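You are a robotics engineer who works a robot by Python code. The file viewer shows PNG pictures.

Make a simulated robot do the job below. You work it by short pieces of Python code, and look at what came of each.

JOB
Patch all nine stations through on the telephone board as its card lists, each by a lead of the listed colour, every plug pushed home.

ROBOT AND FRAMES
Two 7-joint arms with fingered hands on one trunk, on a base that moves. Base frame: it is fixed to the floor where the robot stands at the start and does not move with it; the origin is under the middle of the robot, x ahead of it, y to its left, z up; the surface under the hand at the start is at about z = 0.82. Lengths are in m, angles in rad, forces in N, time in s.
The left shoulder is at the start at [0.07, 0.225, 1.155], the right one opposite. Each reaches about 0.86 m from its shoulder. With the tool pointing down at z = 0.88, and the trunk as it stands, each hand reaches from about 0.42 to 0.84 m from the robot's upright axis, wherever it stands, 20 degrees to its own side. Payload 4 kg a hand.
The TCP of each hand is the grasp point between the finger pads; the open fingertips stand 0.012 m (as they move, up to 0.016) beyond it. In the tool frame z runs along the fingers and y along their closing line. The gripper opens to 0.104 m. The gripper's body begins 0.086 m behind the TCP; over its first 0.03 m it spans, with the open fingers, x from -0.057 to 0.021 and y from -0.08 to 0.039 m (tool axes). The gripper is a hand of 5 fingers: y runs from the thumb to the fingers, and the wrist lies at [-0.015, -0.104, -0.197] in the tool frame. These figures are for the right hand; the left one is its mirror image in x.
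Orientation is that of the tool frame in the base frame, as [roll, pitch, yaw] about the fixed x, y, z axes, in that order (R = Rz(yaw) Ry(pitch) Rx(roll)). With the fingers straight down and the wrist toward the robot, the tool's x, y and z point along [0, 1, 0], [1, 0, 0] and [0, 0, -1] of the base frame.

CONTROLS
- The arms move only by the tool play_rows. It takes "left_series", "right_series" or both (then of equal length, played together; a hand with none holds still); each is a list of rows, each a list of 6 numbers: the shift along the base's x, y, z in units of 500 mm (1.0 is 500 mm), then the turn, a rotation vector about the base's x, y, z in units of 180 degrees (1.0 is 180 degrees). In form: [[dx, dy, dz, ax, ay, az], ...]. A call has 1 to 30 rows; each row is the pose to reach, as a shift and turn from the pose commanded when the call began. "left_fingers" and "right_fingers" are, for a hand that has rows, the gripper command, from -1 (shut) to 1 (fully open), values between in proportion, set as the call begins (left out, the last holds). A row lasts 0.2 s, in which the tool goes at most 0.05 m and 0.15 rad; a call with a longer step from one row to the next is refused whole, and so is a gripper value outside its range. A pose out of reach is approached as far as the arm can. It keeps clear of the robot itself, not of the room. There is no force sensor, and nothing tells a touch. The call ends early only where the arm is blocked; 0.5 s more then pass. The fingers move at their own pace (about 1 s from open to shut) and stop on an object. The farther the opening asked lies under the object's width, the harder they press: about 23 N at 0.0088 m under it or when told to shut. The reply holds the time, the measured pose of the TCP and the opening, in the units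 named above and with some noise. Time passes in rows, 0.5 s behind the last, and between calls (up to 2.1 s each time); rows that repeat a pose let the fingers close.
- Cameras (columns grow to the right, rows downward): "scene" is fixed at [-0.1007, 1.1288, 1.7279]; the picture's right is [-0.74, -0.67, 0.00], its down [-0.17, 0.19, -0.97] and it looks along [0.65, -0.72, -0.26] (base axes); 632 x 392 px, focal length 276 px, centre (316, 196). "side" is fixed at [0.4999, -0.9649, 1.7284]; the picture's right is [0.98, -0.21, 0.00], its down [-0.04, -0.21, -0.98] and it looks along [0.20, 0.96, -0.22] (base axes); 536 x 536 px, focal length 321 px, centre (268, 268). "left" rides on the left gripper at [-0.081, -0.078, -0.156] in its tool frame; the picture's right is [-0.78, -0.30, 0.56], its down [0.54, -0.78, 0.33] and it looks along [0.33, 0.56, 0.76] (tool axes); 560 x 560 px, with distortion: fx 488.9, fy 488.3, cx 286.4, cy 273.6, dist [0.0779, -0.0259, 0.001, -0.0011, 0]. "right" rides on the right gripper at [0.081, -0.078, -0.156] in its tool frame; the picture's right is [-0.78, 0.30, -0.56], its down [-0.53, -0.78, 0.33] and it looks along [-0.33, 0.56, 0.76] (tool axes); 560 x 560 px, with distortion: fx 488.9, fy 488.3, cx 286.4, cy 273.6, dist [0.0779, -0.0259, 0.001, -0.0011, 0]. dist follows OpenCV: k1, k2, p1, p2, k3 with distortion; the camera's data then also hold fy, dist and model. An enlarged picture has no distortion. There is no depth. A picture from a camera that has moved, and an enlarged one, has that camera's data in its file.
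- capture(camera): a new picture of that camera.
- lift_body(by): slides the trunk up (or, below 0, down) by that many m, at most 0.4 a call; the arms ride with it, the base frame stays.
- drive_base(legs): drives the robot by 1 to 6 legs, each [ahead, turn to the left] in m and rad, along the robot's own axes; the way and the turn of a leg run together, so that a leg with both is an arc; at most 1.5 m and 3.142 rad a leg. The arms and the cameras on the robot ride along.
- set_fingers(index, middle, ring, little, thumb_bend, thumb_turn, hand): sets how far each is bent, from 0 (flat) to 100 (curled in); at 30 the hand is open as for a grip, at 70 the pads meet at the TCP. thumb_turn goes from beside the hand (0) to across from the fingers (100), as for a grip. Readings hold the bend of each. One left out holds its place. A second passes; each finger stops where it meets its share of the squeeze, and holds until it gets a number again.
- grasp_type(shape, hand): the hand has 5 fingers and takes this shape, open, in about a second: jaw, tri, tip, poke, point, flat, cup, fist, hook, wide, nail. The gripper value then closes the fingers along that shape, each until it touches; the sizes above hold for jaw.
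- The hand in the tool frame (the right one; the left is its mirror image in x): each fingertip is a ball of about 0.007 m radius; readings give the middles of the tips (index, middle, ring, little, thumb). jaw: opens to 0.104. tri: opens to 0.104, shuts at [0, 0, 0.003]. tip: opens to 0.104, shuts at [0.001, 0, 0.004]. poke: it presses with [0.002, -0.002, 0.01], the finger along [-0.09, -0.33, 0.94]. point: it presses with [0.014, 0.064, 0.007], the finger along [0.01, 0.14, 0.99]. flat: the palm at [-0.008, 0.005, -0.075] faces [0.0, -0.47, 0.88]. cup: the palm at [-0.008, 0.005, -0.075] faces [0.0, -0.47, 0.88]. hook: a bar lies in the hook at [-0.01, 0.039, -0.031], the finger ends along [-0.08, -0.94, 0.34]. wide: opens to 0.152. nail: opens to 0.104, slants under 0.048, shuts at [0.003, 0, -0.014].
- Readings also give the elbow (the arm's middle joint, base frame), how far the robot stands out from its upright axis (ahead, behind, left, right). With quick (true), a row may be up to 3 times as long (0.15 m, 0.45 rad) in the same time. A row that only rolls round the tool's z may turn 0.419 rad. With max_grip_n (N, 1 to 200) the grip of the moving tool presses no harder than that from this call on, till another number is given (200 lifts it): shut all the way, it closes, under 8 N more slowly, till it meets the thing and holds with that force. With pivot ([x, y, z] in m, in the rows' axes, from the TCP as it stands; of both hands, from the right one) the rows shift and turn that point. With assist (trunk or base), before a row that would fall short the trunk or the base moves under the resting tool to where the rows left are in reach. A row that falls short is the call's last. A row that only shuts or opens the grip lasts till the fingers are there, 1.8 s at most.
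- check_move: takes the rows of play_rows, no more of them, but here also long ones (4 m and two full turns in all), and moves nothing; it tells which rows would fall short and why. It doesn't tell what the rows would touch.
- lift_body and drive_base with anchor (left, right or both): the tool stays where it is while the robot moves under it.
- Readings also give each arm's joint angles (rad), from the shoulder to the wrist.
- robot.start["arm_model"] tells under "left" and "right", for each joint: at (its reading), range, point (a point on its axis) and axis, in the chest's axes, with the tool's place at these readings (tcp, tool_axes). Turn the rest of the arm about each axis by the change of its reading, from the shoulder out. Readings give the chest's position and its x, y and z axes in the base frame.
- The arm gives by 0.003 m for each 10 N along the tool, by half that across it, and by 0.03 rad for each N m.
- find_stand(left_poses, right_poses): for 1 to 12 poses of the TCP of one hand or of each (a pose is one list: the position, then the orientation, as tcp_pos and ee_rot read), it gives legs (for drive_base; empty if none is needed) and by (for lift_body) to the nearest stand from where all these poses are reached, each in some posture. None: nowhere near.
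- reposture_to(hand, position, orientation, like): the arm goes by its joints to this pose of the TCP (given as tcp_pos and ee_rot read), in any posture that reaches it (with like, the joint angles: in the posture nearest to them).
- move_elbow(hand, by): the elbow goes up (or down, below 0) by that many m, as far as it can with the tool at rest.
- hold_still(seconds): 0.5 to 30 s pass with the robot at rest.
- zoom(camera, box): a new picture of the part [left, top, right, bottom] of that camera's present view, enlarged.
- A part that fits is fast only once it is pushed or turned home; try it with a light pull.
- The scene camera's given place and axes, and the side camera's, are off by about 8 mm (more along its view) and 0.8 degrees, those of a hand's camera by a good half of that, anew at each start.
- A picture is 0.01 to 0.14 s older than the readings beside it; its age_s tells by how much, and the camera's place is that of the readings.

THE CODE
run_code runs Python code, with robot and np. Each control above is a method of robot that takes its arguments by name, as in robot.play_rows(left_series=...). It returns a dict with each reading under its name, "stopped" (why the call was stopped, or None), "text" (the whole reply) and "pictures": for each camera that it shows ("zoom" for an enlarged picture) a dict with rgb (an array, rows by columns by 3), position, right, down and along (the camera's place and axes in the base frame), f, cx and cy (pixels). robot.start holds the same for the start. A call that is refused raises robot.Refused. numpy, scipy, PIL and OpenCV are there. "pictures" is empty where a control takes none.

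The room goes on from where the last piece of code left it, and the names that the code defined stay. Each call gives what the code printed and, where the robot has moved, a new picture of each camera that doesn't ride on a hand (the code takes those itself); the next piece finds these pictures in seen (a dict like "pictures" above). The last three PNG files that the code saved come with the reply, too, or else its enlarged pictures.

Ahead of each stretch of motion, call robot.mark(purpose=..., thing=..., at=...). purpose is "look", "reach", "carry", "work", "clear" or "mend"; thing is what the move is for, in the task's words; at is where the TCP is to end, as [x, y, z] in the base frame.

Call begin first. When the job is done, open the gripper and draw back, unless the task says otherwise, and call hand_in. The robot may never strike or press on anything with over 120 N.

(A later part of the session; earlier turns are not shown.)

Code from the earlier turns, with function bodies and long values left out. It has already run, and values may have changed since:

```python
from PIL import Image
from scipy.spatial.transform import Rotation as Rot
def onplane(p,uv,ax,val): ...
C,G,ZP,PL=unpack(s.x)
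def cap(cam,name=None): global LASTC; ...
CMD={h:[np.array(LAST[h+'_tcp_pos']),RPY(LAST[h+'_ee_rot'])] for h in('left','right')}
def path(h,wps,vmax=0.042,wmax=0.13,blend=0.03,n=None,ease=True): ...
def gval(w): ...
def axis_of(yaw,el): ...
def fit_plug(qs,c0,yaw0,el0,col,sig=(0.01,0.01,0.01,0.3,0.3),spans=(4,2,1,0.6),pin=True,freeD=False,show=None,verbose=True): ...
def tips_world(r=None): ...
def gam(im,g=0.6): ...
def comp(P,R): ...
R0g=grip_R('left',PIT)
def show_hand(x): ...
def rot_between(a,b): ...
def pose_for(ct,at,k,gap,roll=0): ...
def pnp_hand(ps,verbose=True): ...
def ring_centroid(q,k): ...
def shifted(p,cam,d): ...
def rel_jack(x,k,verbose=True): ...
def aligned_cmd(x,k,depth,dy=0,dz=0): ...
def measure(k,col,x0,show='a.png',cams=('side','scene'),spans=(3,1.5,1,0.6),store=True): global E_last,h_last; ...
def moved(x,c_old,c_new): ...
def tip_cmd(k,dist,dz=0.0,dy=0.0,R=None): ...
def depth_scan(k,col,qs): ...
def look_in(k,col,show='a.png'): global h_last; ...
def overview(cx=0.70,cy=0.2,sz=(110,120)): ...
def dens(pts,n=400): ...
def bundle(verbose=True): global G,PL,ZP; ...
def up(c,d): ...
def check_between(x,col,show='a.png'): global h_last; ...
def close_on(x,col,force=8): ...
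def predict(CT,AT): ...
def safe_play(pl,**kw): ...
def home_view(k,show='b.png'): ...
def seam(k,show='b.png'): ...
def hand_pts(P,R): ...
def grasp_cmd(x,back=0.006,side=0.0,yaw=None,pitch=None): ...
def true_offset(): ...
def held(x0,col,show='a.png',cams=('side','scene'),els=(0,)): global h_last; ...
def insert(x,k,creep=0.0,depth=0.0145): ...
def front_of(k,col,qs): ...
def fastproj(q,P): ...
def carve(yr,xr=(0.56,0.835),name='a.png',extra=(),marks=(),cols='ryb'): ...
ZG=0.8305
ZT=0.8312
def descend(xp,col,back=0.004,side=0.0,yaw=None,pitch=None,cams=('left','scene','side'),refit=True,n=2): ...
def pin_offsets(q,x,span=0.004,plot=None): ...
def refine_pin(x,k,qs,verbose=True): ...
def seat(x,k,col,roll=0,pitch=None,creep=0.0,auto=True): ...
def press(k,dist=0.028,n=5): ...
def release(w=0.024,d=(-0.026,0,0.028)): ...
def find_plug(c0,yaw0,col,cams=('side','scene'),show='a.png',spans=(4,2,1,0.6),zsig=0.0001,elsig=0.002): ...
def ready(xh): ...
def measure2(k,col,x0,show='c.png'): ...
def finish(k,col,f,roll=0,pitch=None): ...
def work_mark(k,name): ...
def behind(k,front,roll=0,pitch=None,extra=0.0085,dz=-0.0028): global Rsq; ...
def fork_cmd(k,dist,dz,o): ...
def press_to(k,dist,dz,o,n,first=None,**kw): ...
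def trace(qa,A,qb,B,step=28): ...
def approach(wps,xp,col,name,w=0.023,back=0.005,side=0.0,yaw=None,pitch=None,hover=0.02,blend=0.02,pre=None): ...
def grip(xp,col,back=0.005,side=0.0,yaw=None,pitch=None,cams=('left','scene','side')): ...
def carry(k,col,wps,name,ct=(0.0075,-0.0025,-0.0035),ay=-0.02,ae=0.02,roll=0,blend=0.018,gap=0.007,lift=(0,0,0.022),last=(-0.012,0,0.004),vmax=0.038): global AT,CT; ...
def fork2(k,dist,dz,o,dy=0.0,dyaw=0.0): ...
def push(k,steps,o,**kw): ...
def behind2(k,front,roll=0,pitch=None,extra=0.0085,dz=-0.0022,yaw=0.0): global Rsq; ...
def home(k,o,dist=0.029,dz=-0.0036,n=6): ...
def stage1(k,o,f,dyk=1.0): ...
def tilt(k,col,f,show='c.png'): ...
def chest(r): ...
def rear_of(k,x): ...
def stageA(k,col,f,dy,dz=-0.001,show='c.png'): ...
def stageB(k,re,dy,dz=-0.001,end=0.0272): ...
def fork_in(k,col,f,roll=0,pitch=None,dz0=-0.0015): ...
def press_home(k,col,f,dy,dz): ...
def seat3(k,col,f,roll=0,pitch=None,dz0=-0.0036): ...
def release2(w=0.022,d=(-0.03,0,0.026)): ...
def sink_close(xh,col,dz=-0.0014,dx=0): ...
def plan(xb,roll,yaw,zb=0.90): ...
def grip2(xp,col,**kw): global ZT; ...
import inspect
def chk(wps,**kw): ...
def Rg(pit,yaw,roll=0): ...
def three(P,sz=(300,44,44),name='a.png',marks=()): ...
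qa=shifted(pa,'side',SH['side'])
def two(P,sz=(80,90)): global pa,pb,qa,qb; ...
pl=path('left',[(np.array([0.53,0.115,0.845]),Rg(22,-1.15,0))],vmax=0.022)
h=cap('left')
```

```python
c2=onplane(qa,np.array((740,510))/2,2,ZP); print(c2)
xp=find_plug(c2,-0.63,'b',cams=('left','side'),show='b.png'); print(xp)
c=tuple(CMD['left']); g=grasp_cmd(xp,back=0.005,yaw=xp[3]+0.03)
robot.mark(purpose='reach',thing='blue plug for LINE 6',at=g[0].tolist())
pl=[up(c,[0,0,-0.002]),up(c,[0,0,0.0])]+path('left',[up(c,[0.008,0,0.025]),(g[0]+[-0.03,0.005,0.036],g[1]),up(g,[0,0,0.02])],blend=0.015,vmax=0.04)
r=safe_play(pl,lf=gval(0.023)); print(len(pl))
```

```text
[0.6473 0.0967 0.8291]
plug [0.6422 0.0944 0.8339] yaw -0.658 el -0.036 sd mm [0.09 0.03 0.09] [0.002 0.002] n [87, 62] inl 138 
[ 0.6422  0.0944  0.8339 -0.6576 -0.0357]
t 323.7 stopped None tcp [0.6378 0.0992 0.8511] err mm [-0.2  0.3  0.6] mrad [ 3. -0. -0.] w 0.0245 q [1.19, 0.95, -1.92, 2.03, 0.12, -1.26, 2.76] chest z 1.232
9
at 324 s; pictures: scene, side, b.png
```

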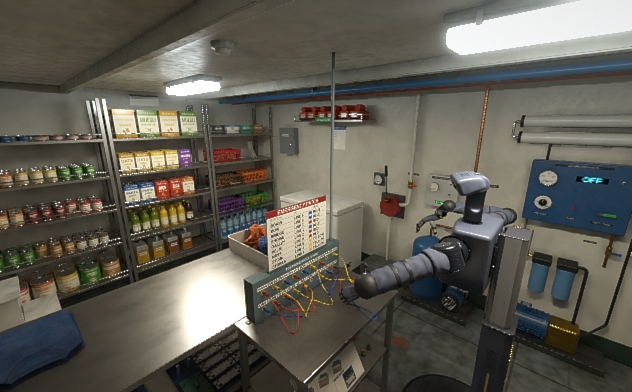

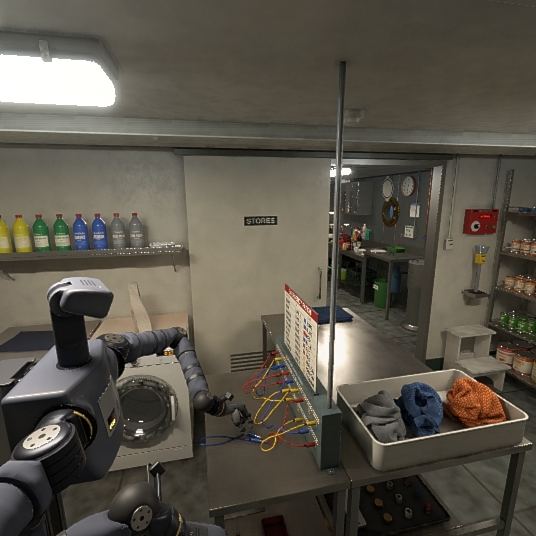

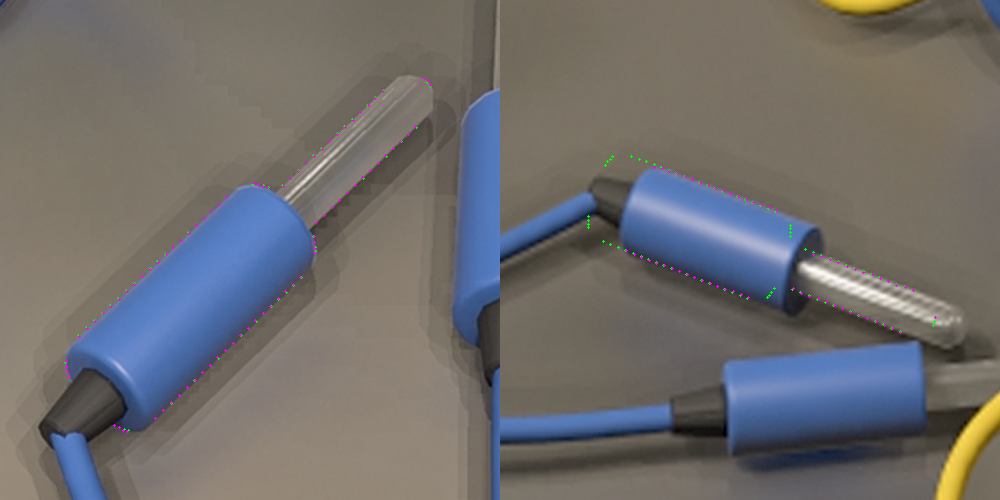

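```python
two([0.60,0.08,0.84])
xp=find_plug(xp[:3],xp[3],'b',cams=('left','side'),show='c.png'); print(xp, tips_world()[[0,4]])
```

```text
plug [0.6449 0.0929 0.8333] yaw -0.692 el 0.001 sd mm [0.07 0.06 0.07] [0.002 0.002] n [38, 72] inl 80 
[ 0.6449  0.0929  0.8333 -0.692   0.0008] [[0.6503 0.1117 0.8477]
 [0.6279 0.0823 0.8487]]
at 324 s; pictures: a.png, b.png, c.png
```

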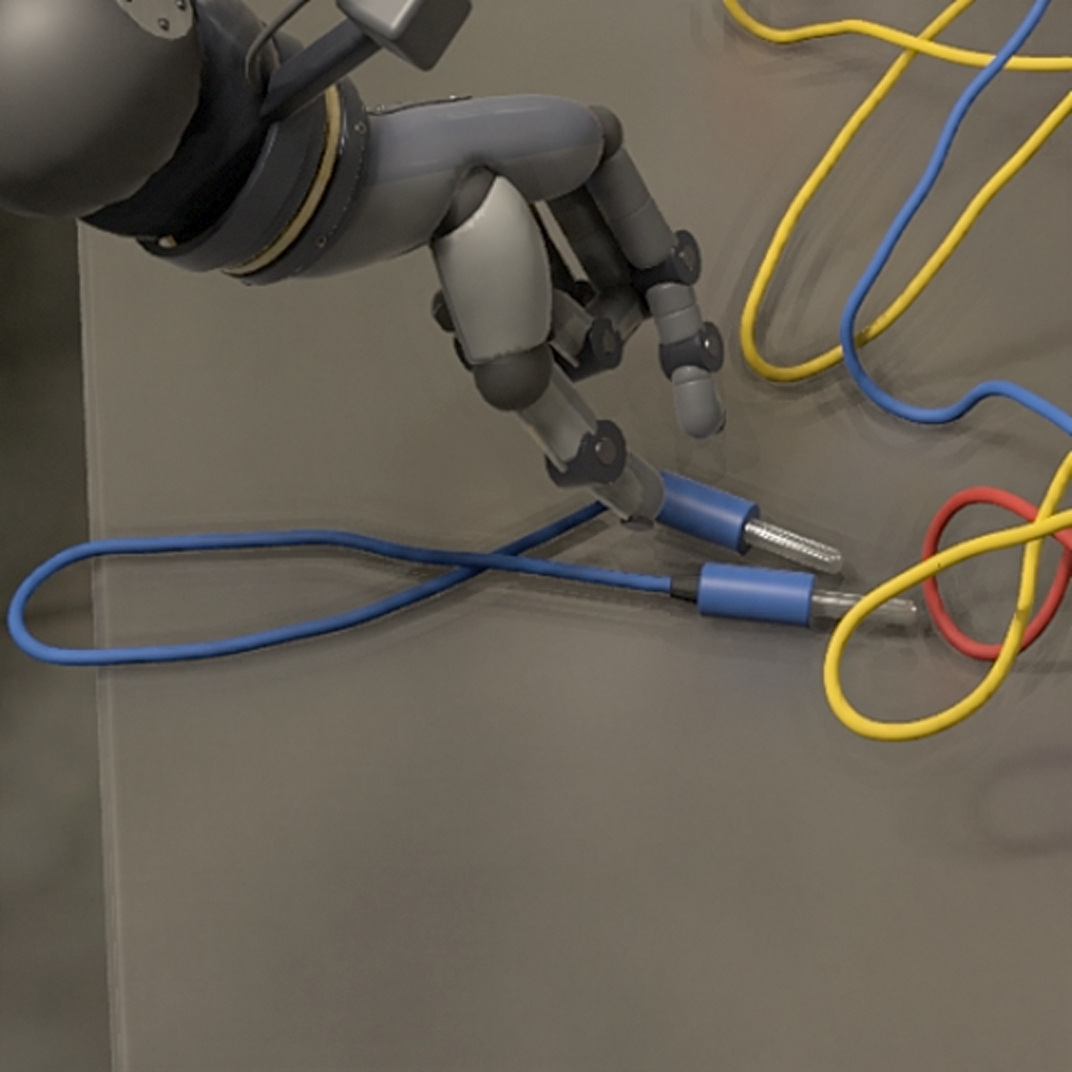

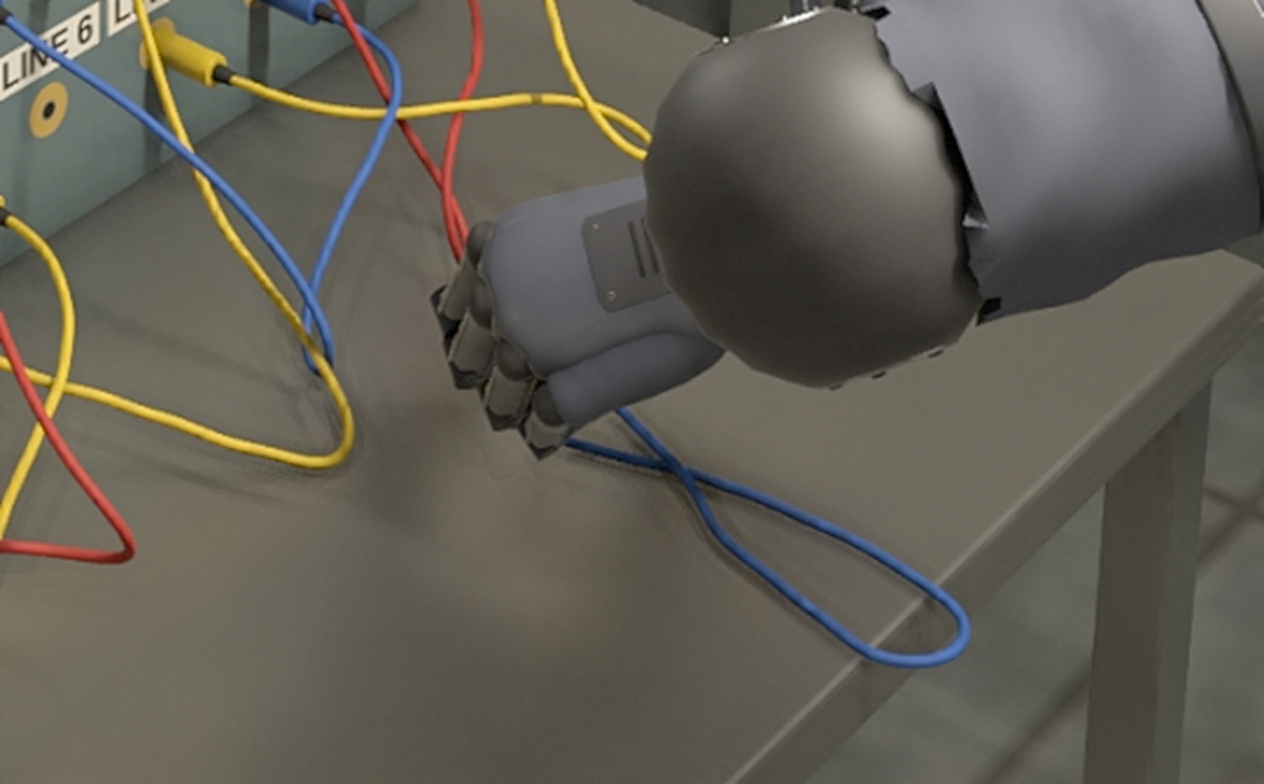

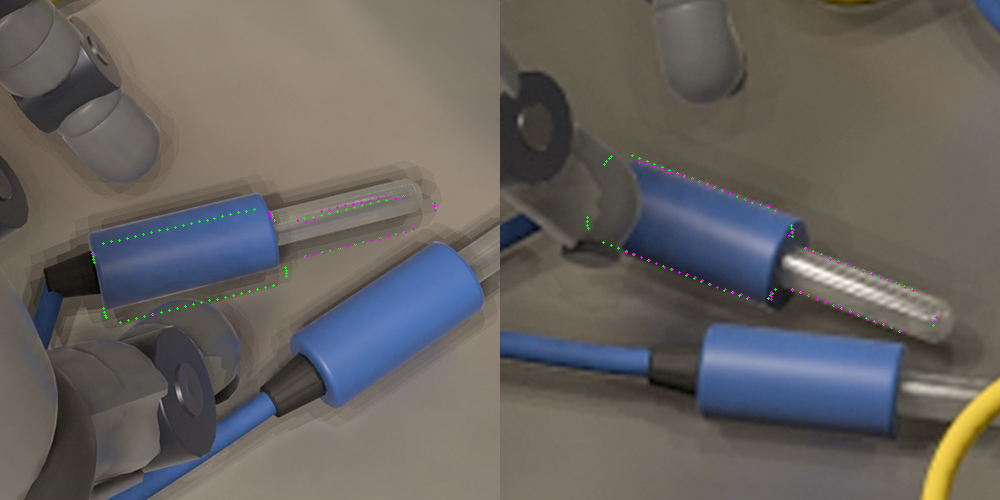

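```python
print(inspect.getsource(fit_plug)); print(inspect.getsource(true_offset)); print(ZP,ZT,ZG)
xs=find_plug([0.6473,0.0967],-0.66,'b',cams=('side',),show='a.png',spans=(2,1,0.6))
xl=find_plug([0.6473,0.0967],-0.66,'b',cams=('left',),show='b.png',spans=(3,2,1,0.6))
print(true_offset())
```

```text
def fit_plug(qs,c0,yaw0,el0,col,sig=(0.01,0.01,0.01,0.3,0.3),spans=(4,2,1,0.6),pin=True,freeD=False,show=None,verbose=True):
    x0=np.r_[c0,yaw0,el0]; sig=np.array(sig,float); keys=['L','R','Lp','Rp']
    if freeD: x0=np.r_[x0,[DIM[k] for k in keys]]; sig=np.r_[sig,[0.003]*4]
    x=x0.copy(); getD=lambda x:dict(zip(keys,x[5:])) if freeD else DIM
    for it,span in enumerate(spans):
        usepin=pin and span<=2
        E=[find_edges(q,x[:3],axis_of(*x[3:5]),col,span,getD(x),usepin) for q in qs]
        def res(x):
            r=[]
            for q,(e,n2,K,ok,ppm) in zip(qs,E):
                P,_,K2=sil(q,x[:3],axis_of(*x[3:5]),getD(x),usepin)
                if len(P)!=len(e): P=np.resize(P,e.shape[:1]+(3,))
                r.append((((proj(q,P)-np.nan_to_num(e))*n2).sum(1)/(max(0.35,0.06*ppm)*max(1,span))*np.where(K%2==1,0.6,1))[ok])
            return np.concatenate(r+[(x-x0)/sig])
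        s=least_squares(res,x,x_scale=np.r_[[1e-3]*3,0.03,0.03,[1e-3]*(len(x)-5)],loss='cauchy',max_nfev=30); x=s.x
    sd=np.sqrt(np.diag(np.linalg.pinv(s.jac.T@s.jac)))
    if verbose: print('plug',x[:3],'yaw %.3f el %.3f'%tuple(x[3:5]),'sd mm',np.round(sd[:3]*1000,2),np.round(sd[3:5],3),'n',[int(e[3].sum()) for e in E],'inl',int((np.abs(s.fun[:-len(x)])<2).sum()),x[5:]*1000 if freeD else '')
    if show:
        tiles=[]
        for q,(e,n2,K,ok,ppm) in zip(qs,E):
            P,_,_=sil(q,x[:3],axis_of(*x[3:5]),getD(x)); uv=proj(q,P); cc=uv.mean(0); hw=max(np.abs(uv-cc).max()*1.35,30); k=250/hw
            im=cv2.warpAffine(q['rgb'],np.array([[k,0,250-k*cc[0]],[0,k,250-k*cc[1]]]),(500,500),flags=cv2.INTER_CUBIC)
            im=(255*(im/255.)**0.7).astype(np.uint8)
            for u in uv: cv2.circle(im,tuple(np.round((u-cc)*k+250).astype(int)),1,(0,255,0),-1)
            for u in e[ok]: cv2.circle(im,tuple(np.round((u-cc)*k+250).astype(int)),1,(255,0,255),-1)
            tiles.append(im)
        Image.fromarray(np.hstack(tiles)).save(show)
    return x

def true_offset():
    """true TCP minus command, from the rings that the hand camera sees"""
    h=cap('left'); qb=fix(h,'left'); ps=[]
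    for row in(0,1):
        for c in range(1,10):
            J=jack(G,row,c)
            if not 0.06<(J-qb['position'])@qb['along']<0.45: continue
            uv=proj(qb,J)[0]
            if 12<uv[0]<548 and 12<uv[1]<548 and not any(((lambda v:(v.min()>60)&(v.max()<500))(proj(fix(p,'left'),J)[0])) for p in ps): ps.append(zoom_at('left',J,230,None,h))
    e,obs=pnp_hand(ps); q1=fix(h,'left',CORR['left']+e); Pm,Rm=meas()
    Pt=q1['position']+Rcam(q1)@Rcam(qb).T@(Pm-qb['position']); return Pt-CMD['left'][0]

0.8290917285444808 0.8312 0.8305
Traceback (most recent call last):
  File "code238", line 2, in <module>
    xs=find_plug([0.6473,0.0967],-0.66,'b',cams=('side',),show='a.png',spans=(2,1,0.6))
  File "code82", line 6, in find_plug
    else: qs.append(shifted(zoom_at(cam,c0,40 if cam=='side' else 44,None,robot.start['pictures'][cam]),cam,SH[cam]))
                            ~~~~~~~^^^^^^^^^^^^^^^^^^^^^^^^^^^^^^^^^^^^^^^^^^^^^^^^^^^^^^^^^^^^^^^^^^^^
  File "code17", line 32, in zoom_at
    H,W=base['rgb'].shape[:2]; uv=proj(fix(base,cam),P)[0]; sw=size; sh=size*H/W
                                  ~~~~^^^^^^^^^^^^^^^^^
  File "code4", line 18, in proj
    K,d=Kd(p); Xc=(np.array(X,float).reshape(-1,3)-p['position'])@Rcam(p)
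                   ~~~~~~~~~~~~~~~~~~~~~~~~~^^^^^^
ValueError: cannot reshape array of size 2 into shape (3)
at 324 s; pictures: none, as the robot has not moved
```

```python
c0=np.array([0.6473,0.0967,ZP])
xs=find_plug(c0,-0.66,'b',cams=('side',),show='a.png',spans=(2,1,0.6))
xl=find_plug(c0,-0.66,'b',cams=('left',),show='b.png',spans=(3,2,1,0.6))
print(true_offset())
```

```text
plug [0.6482 0.0958 0.8291] yaw -0.690 el 0.000 sd mm [0.07 0.13 0.1 ] [0.003 0.002] n [72] inl 62 
plug [0.6475 0.0956 0.8309] yaw -0.682 el -0.000 sd mm [0.11 0.05 0.28] [0.001 0.002] n [86] inl 76 
pnp [(0, 6)] [-0.  -0.8 -0.4 -0.2 -0.   0.1] res px 0.0
[-0.0003  0.0006  0.0006]
at 324 s; pictures: a.png, b.png
```

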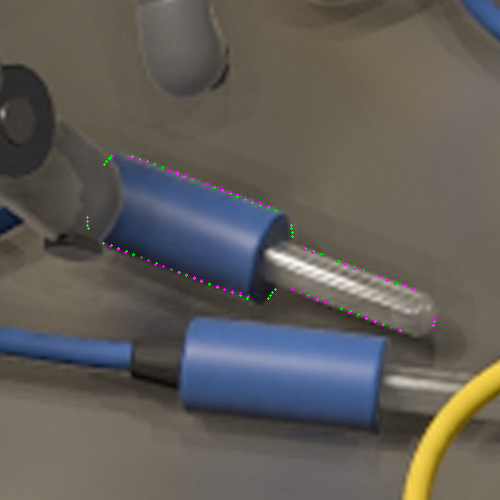

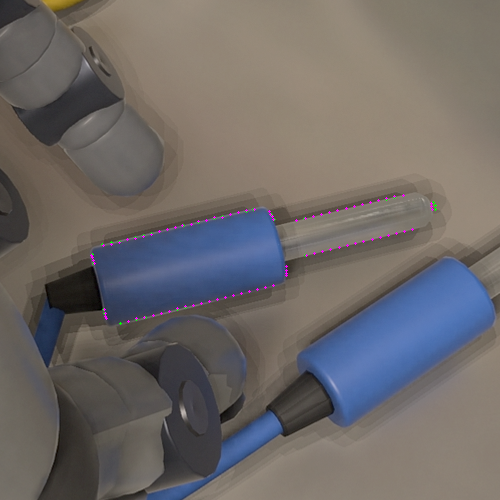

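```python
xp=np.array([0.648,0.0957,ZP,-0.685,0]); col='b'
xh=grip2(xp,col,back=0.005,yaw=-0.655)
print(tips_world()[[0,4]])
```

```text
pnp [(0, 6)] [-0.  -0.8 -0.4 -0.2 -0.   0.1] res px 0.0
offset [-0.3  0.6  0.6]
t 324.6 stopped None tcp [0.6429 0.1014 0.8318] err mm [-0.4  1.1  1.8] mrad [ 2. -1. -1.] w 0.0243 q [1.12, 0.94, -1.86, 1.97, 0.08, -1.2, 2.73] chest z 1.2283
[[0.6566 0.1139 0.8295]
 [0.6333 0.0851 0.8293]]
in hand (fwd,left,up mm from TCP) [ 6.99 -1.44 -1.68] axis [ 1.    -0.024  0.001] tipmid [ 2.8 -0.3 -2.4]
t 325.7 stopped None tcp [0.6432 0.1031 0.831 ] err mm [-0.1  2.8  1.6] mrad [-1. -4. -2.] w 0.0095 q [1.12, 0.95, -1.86, 1.98, 0.07, -1.2, 2.73] chest z 1.2283
[-0.0003, 0.0113, 0.0047] [-0.0005, -0.014, 0.0034]
in hand (fwd,left,up mm from TCP) [ 7.61 -4.77 -0.93] axis [ 1.    -0.011 -0.003] tipmid [ 2.7 -1.4 -3.1]
[[0.6524 0.1102 0.8273]
 [0.6365 0.0906 0.8285]]
at 326 s; pictures: scene, side, a.png
```

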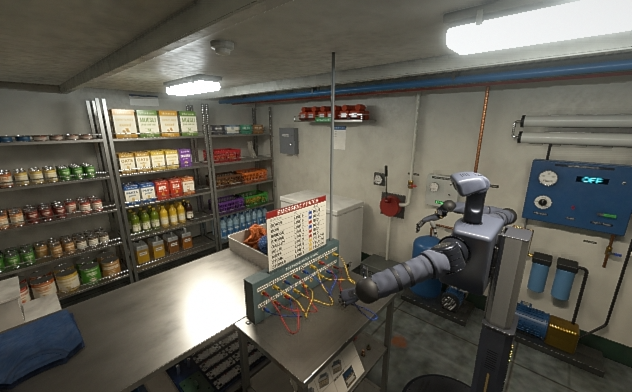

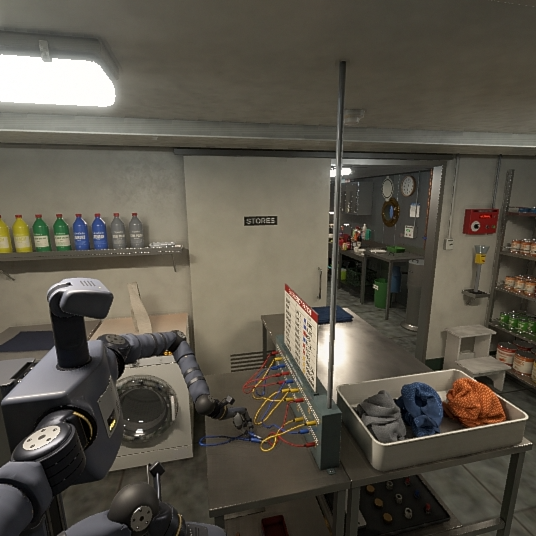

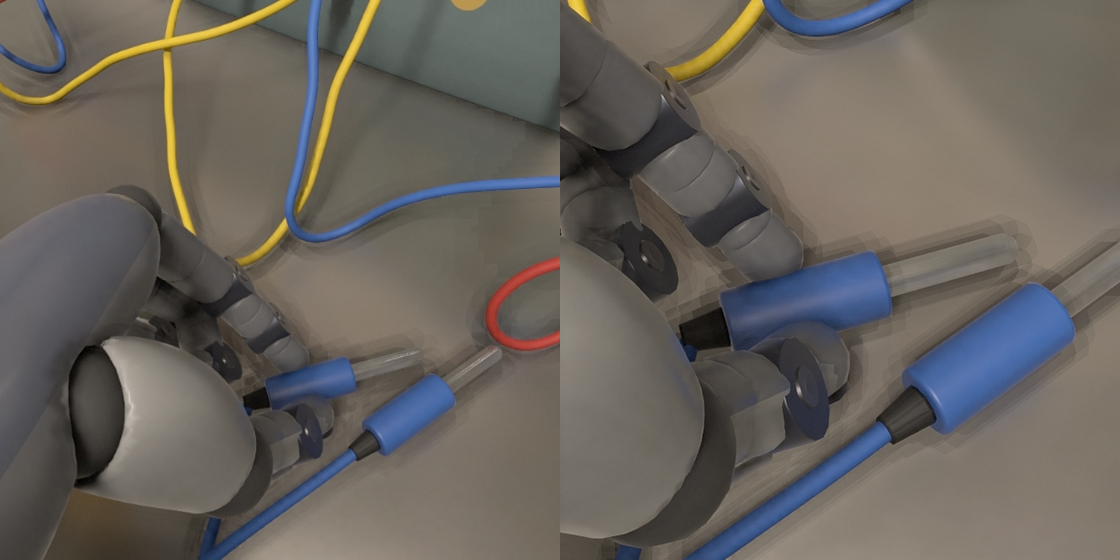

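```python
k=(0,6); col='b'
CT=R0g.T@np.array([0.0076,-0.0025,-0.0025]); AT=R0g.T@axis_of(-0.02,0.02)
Pi,Ri=pose_for(CT,AT,k,0.007,roll=0); ci=comp(Pi,Ri); c=tuple(CMD['left']); print(ci[0])
Ry=lambda y:Rot.from_euler('z',y).as_matrix()@ci[1]
wc=[up(c,[-0.002,0.006,0.023]),(np.array([0.635,0.17,0.885]),Ry(-0.5)),(np.array([0.665,0.213,0.925]),Ry(-0.3)),(np.array([0.708,0.195,0.958]),Ry(-0.12)),(np.array([0.726,0.135,0.963]),Ry(-0.03)),(np.array([0.742,0.102,0.928]),ci[1])]
wd=[(np.array([0.762,0.104,0.895]),ci[1]),up(ci,[-0.008,-0.006,0.002]),ci]
chk(wc+wd+[up(ci,[0.022,0,0])])
robot.mark(purpose='carry',thing='blue plug to LINE 6',at=Pi.tolist())
pl=[up(c,[0,0,0.002])]+path('left',wc,blend=0.018,vmax=0.034); r=safe_play(pl); print(len(pl),r['left_fingertips'][0],r['left_fingertips'][4])
two([0.69,0.12,0.87],(90,90))
h=cap('left'); Image.fromarray(gam(h['rgb'],0.7)).resize((800,800)).save('c.png')
```

```text
[0.7887 0.1382 0.8838]
every row is in reach

t 328.7 stopped None tcp [0.7406 0.104  0.9279] err mm [-1.4  2.  -0.1] mrad [ 1. -4. -7.] w 0.0102 q [1.31, 0.58, -1.66, 1.62, 0.58, -1.75, 2.88] chest z 1.23
12 [-0.0003, 0.0113, 0.0047] [-0.0006, -0.0127, 0.0026]
at 329 s; pictures: scene, side, a.png, b.png, c.png
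```

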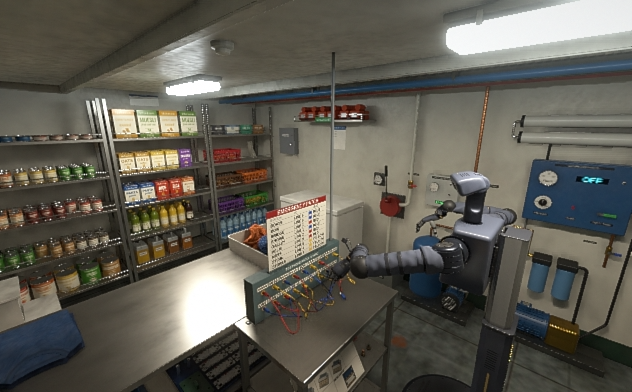

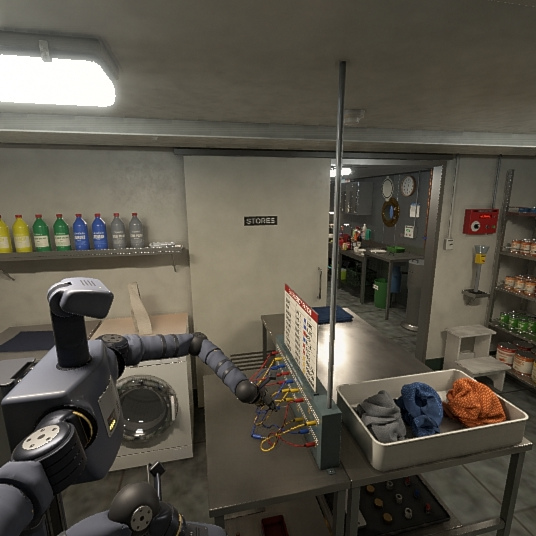

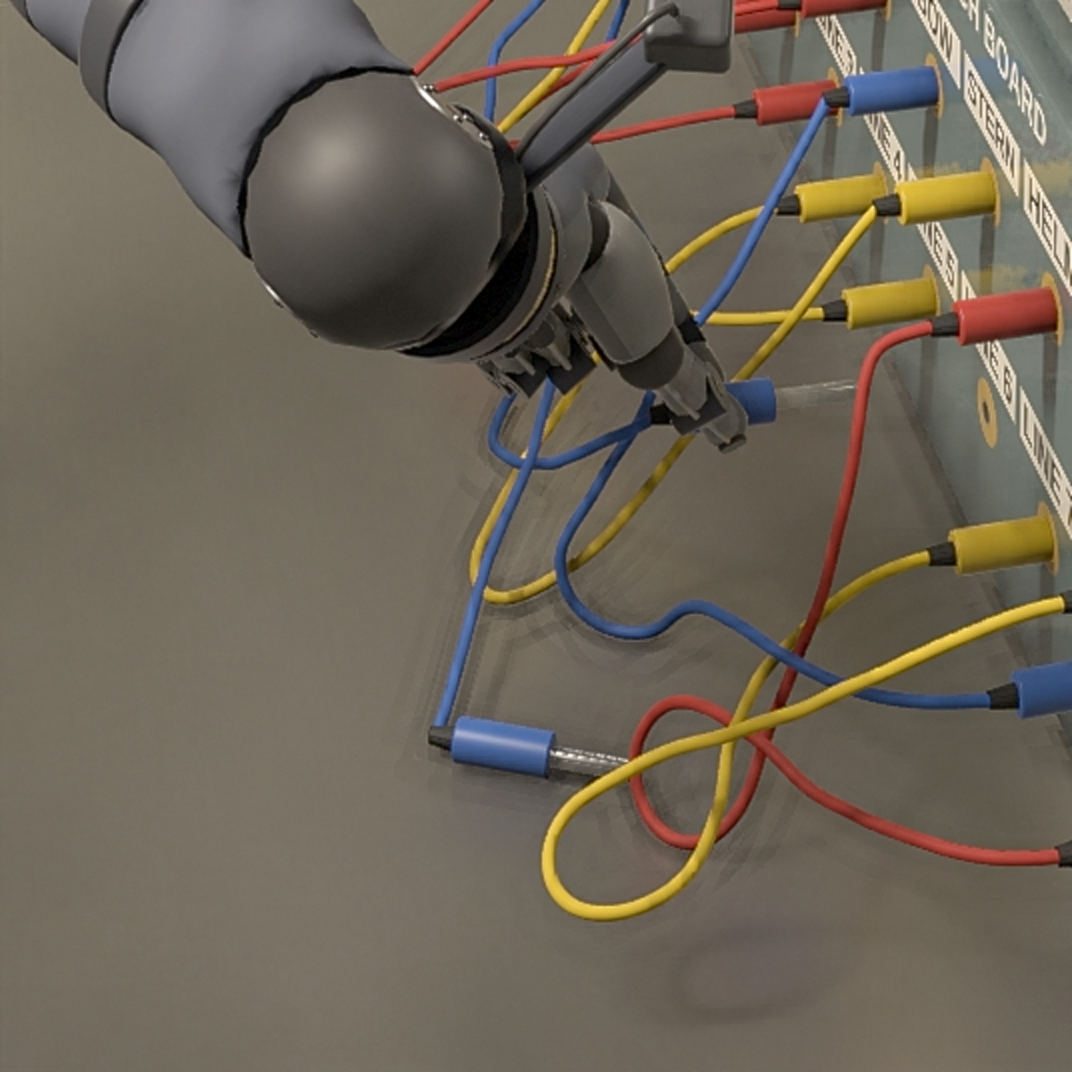

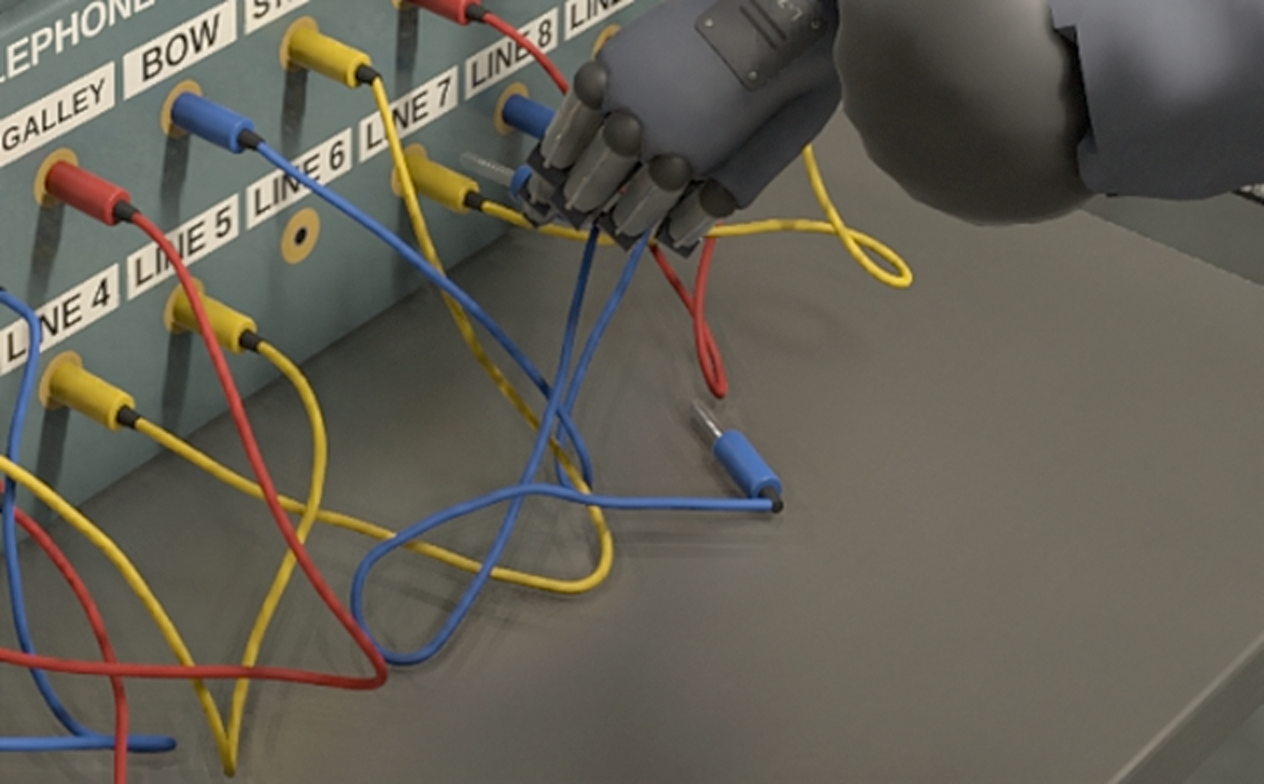

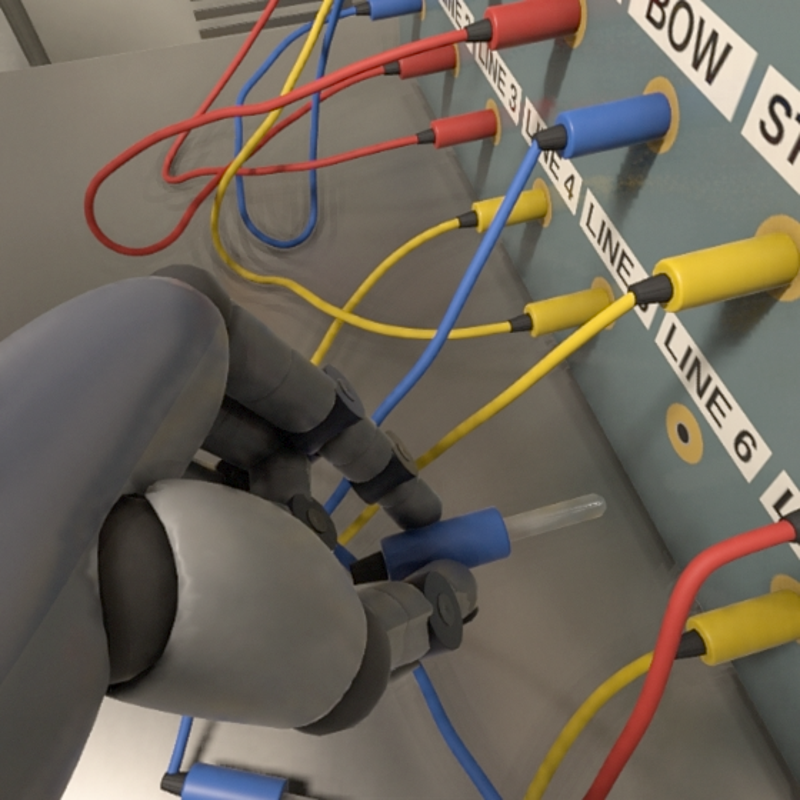

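```python
wd=[(np.array([0.764,0.104,0.896]),ci[1]),up(ci,[-0.008,-0.009,0.002]),ci]
pl=path('left',wd,blend=0.012,vmax=0.024); r=safe_play(pl); print(len(pl),r['left_fingertips'][0],r['left_fingertips'][4])
x=measure2(k,col,predict(CT,AT))
```

```text
t 330.4 stopped None tcp [0.7905 0.1406 0.8837] err mm [ 1.8  2.4 -0.1] mrad [ 5. -4.  1.] w 0.0103 q [1.27, 0.53, -1.68, 1.34, 0.55, -1.54, 2.8] chest z 1.2285
5 [-0.0003, 0.0113, 0.0047] [-0.0002, -0.0133, 0.0037]
pnp [(0, 6), (0, 6), (1, 5), (1, 6)] [-1.2  0.5  1.4 -1.4  0.4 -0.2] res px 0.3
plug [0.7953 0.1384 0.8798] yaw -0.043 el -0.054 sd mm [0.04 0.07 0.08] [0.002 0.003] n [52, 49, 31] inl 96 
tip rel jack mm (in,left,up) [-6.92 -0.69 -4.31] yaw -0.053 el -0.054
pin refine mm [-0.04  0.01] [0.    0.001] res [ 0.08  0.13 -0.13 -0.09 -0.12 -0.17]
tip rel jack mm (in,left,up) [-6.92 -0.72 -4.29] yaw -0.053 el -0.053
pin refine mm [ 0.   -0.04] [-0.  0.] res [ 0.11  0.11 -0.12 -0.12 -0.13 -0.18]
tip rel jack mm (in,left,up) [-6.92 -0.68 -4.3 ] yaw -0.051 el -0.053
in hand (fwd,left,up mm from TCP) [ 4.77 -2.47 -3.84] axis [ 0.997 -0.072 -0.035] tipmid [ 2.6 -1.  -3.3]
at 330 s; pictures: scene, side, c.png
```

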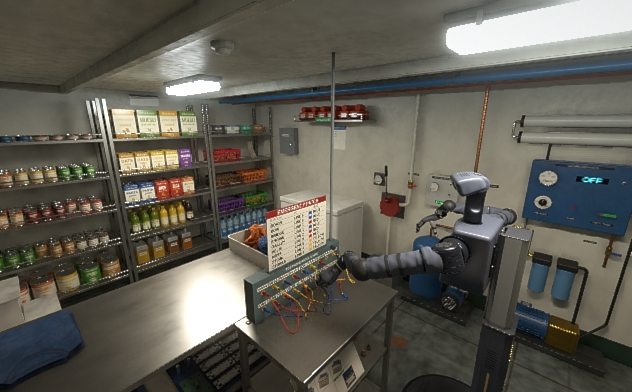

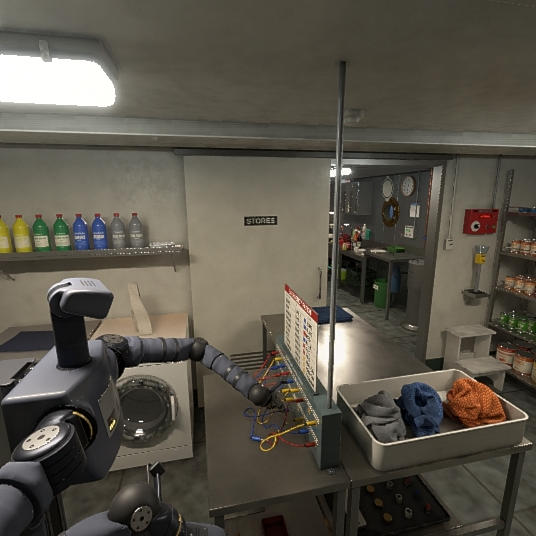

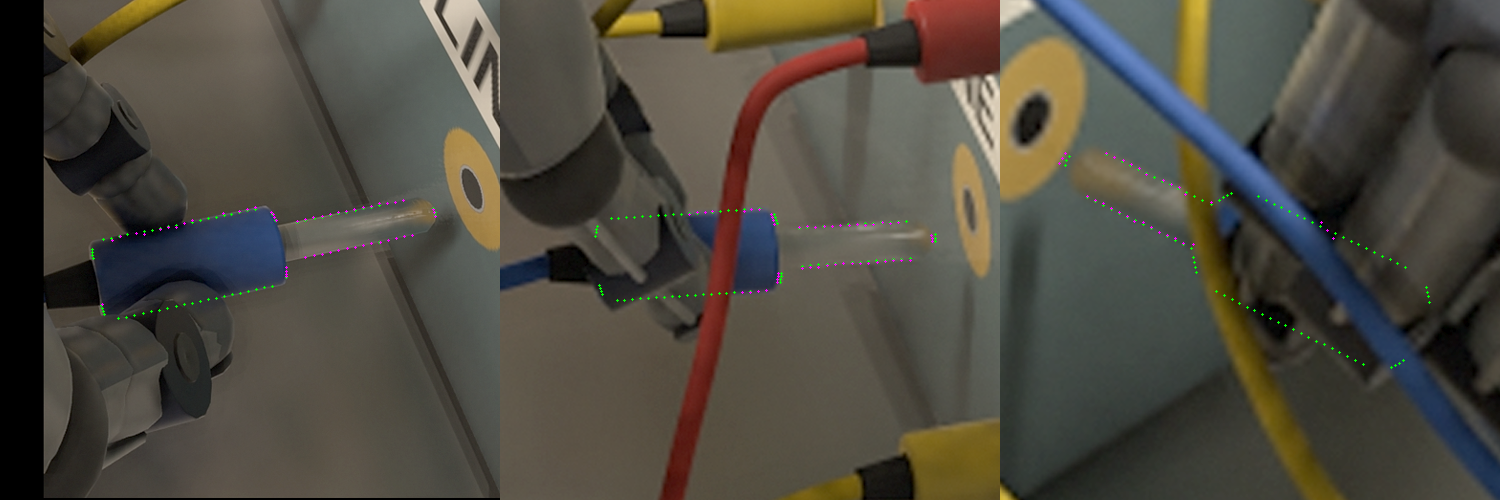

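```python
x=measure2(k,col,x,show=None)
work_mark(k,'blue plug into LINE 6')
old=tuple(CMD['left']); safe_play(path('left',[aligned_cmd(x,k,-0.004)],n=2))
x=measure2(k,col,moved(x,old,tuple(CMD['left'])))
```

```text
pnp [(0, 6), (0, 6), (1, 5), (1, 6)] [-1.2  0.5  1.3 -1.4  0.4 -0.2] res px 0.3
plug [0.7953 0.1384 0.8798] yaw -0.043 el -0.053 sd mm [0.03 0.06 0.09] [0.002 0.003] n [56, 50, 31] inl 101 
tip rel jack mm (in,left,up) [-6.87 -0.7  -4.28] yaw -0.053 el -0.053
pin refine mm [-0.    0.03] [0.    0.001] res [ 0.04  0.14 -0.12 -0.08 -0.07 -0.12]
tip rel jack mm (in,left,up) [-6.87 -0.7  -4.24] yaw -0.053 el -0.052
pin refine mm [-0.    0.03] [0.    0.001] res [ 0.04  0.14 -0.12 -0.08 -0.07 -0.12]
tip rel jack mm (in,left,up) [-6.87 -0.7  -4.23] yaw -0.053 el -0.052
in hand (fwd,left,up mm from TCP) [ 4.83 -2.42 -3.83] axis [ 0.997 -0.074 -0.034] tipmid [ 2.6 -1.  -3.3]
t 331.2 stopped None tcp [0.7915 0.1382 0.8846] err mm [ 0.3  2.1 -0.6] mrad [-1. -3. -0.] w 0.0103 q [1.23, 0.51, -1.64, 1.32, 0.5, -1.57, 2.86] chest z 1.2312
pnp [(0, 6), (1, 5)] [ 0.3 -0.8 -2.4 -0.8 -0.3  0.2] res px 0.1
plug [0.7972 0.1357 0.8812] yaw 0.011 el -0.010 sd mm [0.04 0.06 0.1 ] [0.002 0.004] n [61, 47, 35] inl 104 
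tip rel jack mm (in,left,up) [-4.9  -0.85 -0.94] yaw 0.001 el -0.010
pin refine mm [-0.11 -0.17] [-0.001  0.   ] res [ 0.12  0.17 -0.1  -0.1  -0.01 -0.2 ]
tip rel jack mm (in,left,up) [-4.9  -0.98 -1.1 ] yaw -0.000 el -0.010
pin refine mm [-0.11 -0.17] [-0.001  0.   ] res [ 0.12  0.17 -0.1  -0.1  -0.01 -0.2 ]
tip rel jack mm (in,left,up) [-4.91 -0.97 -1.12] yaw 0.000 el -0.010
in hand (fwd,left,up mm from TCP) [ 5.34 -3.   -3.81] axis [ 0.996 -0.073 -0.044] tipmid [ 2.6 -1.  -3.3]
at 331 s; pictures: scene, side, c.png
```

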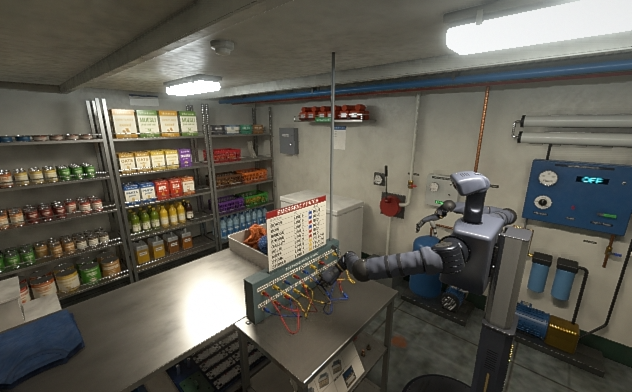

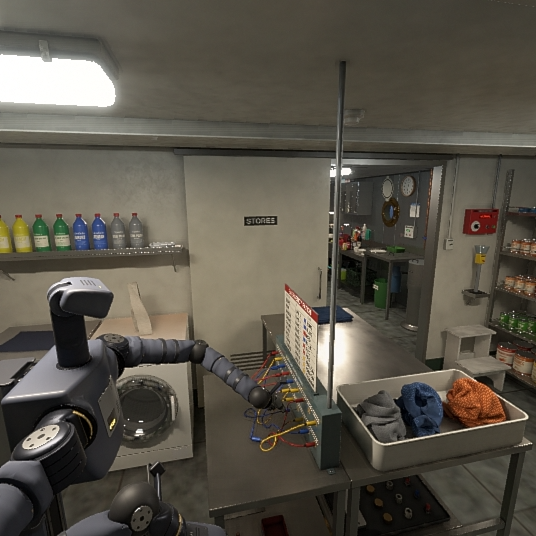

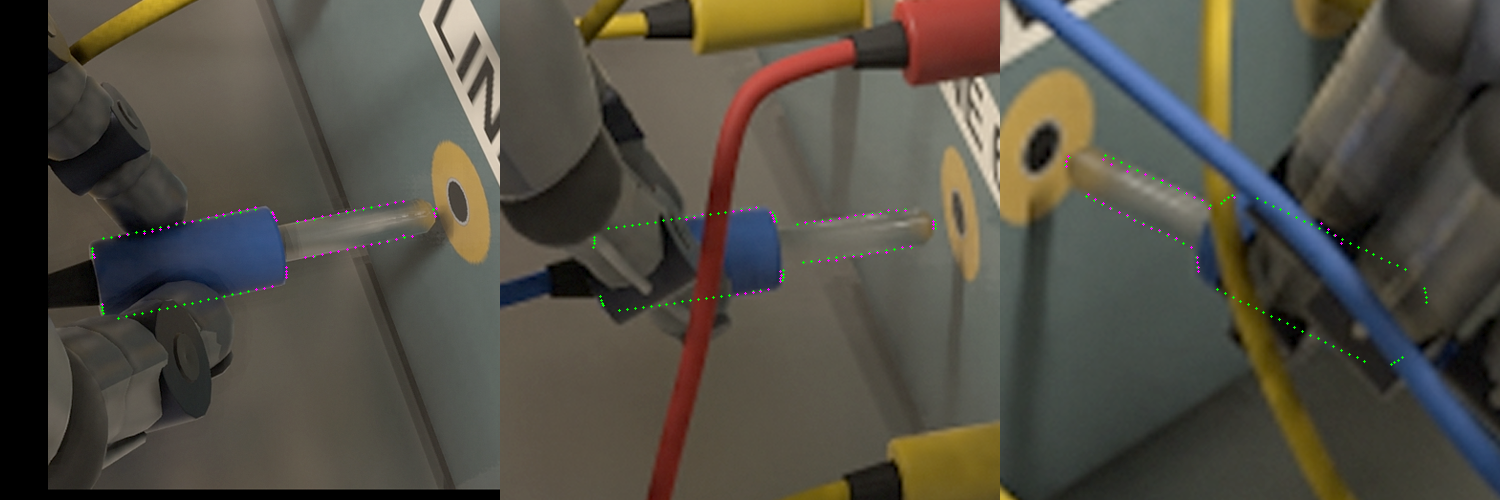

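```python
r=insert(x,k,creep=-0.004)
qs=look_in(k,col); f=front_of(k,col,qs); print(f)
```

```text
t 332.9 stopped None tcp [0.8089 0.1382 0.8871] err mm [-1.6  1.   1.3] mrad [-1.  1.  2.] w 0.0096 q [1.2, 0.48, -1.56, 1.23, 0.44, -1.54, 2.8] chest z 1.2293
left [(np.float64(50.0), np.float64(18.5))]; side [(np.float64(74.2), np.float64(61.2)), (np.float64(32.7), np.float64(19.5))]; scene [(np.float64(74.2), np.float64(59.7))]; 
0.01824999999999996
at 333 s; pictures: scene, side, a.png
```

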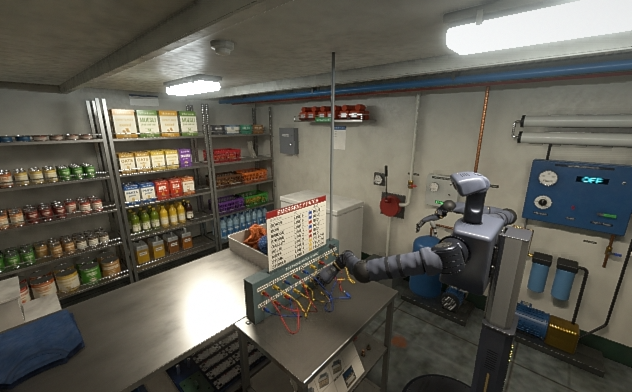

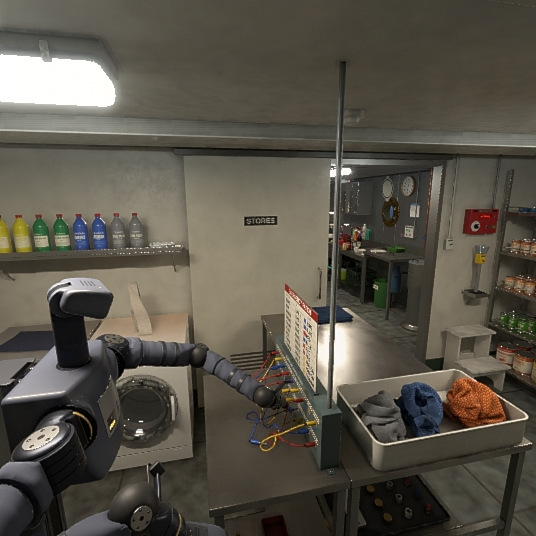

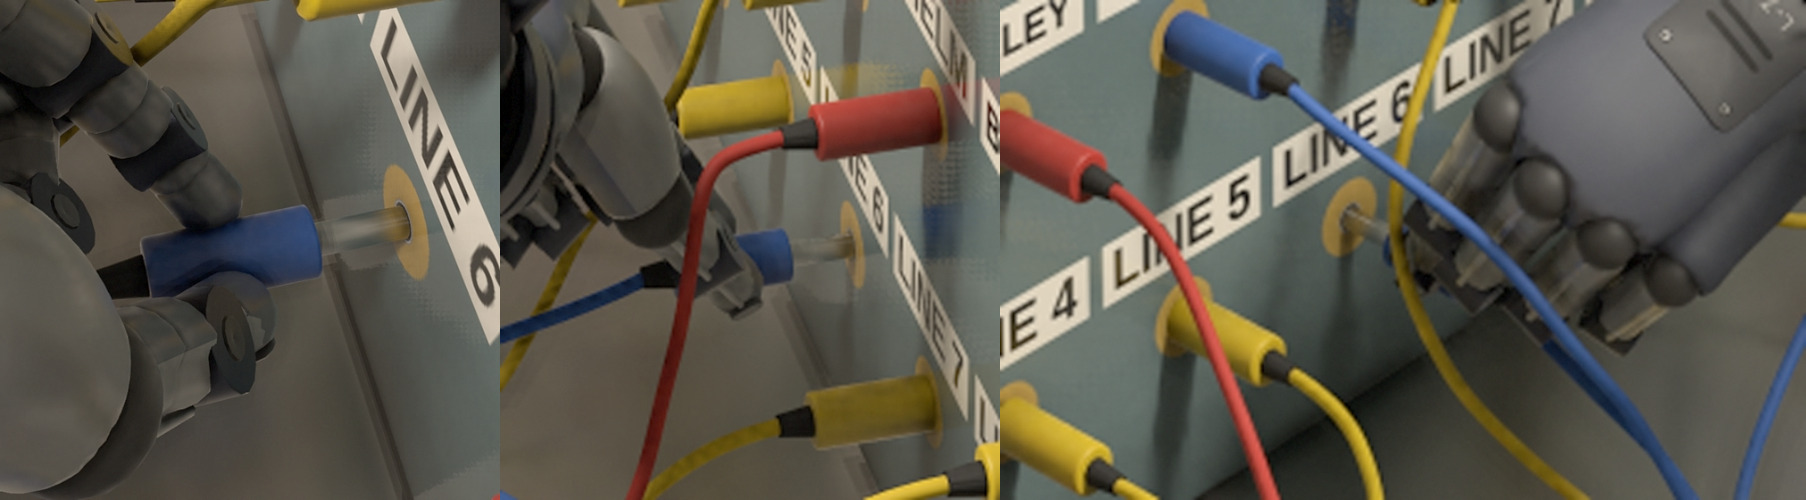

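```python
re,mid,ok=seat3(k,col,f-0.0003,roll=0,dz0=-0.0036); print(re,mid,ok)
home_view(k,'b.png')
```

```text
t 334.5 stopped None tcp [0.7891 0.1393 0.8777] err mm [ 0.7  2.7 -2.4] mrad [ 2. -4.  0.] w 0.0203 q [1.18, 0.55, -1.57, 1.35, 0.44, -1.54, 2.76] chest z 1.2289
pnp [(0, 6)] [-1.1 -1.8  0.5 -1.   0.6  0.1] res px 0.0
offset [-0.7  2.5 -2.9] OFFP [-1.2  0.7  0.5] true tip mid [-57.8   1.8  -7.3]
pnp [(0, 6)] [-1.1 -1.7  0.5 -0.9  0.6  0.1] res px 0.0
plug [0.8137 0.1368 0.8807] yaw 0.012 el 0.016 sd mm [0.04 0.03 0.05] [0.002 0.003] n [77, 74, 38] inl 129 
tip rel jack mm (in,left,up) [11.61  0.1  -0.22] yaw 0.002 el 0.016
rear [-50.38  -0.04  -1.23]; front [-18.38   0.02  -0.7 ]; mouth [ 0.07  0.06 -0.39]; 
fork rel plug rear mm [-7.4  1.8 -6.1]
CHECK
[-0.0504 -0.     -0.0012] [-0.0578  0.0018 -0.0073] False
at 335 s; pictures: scene, side, c.png, b.png
```

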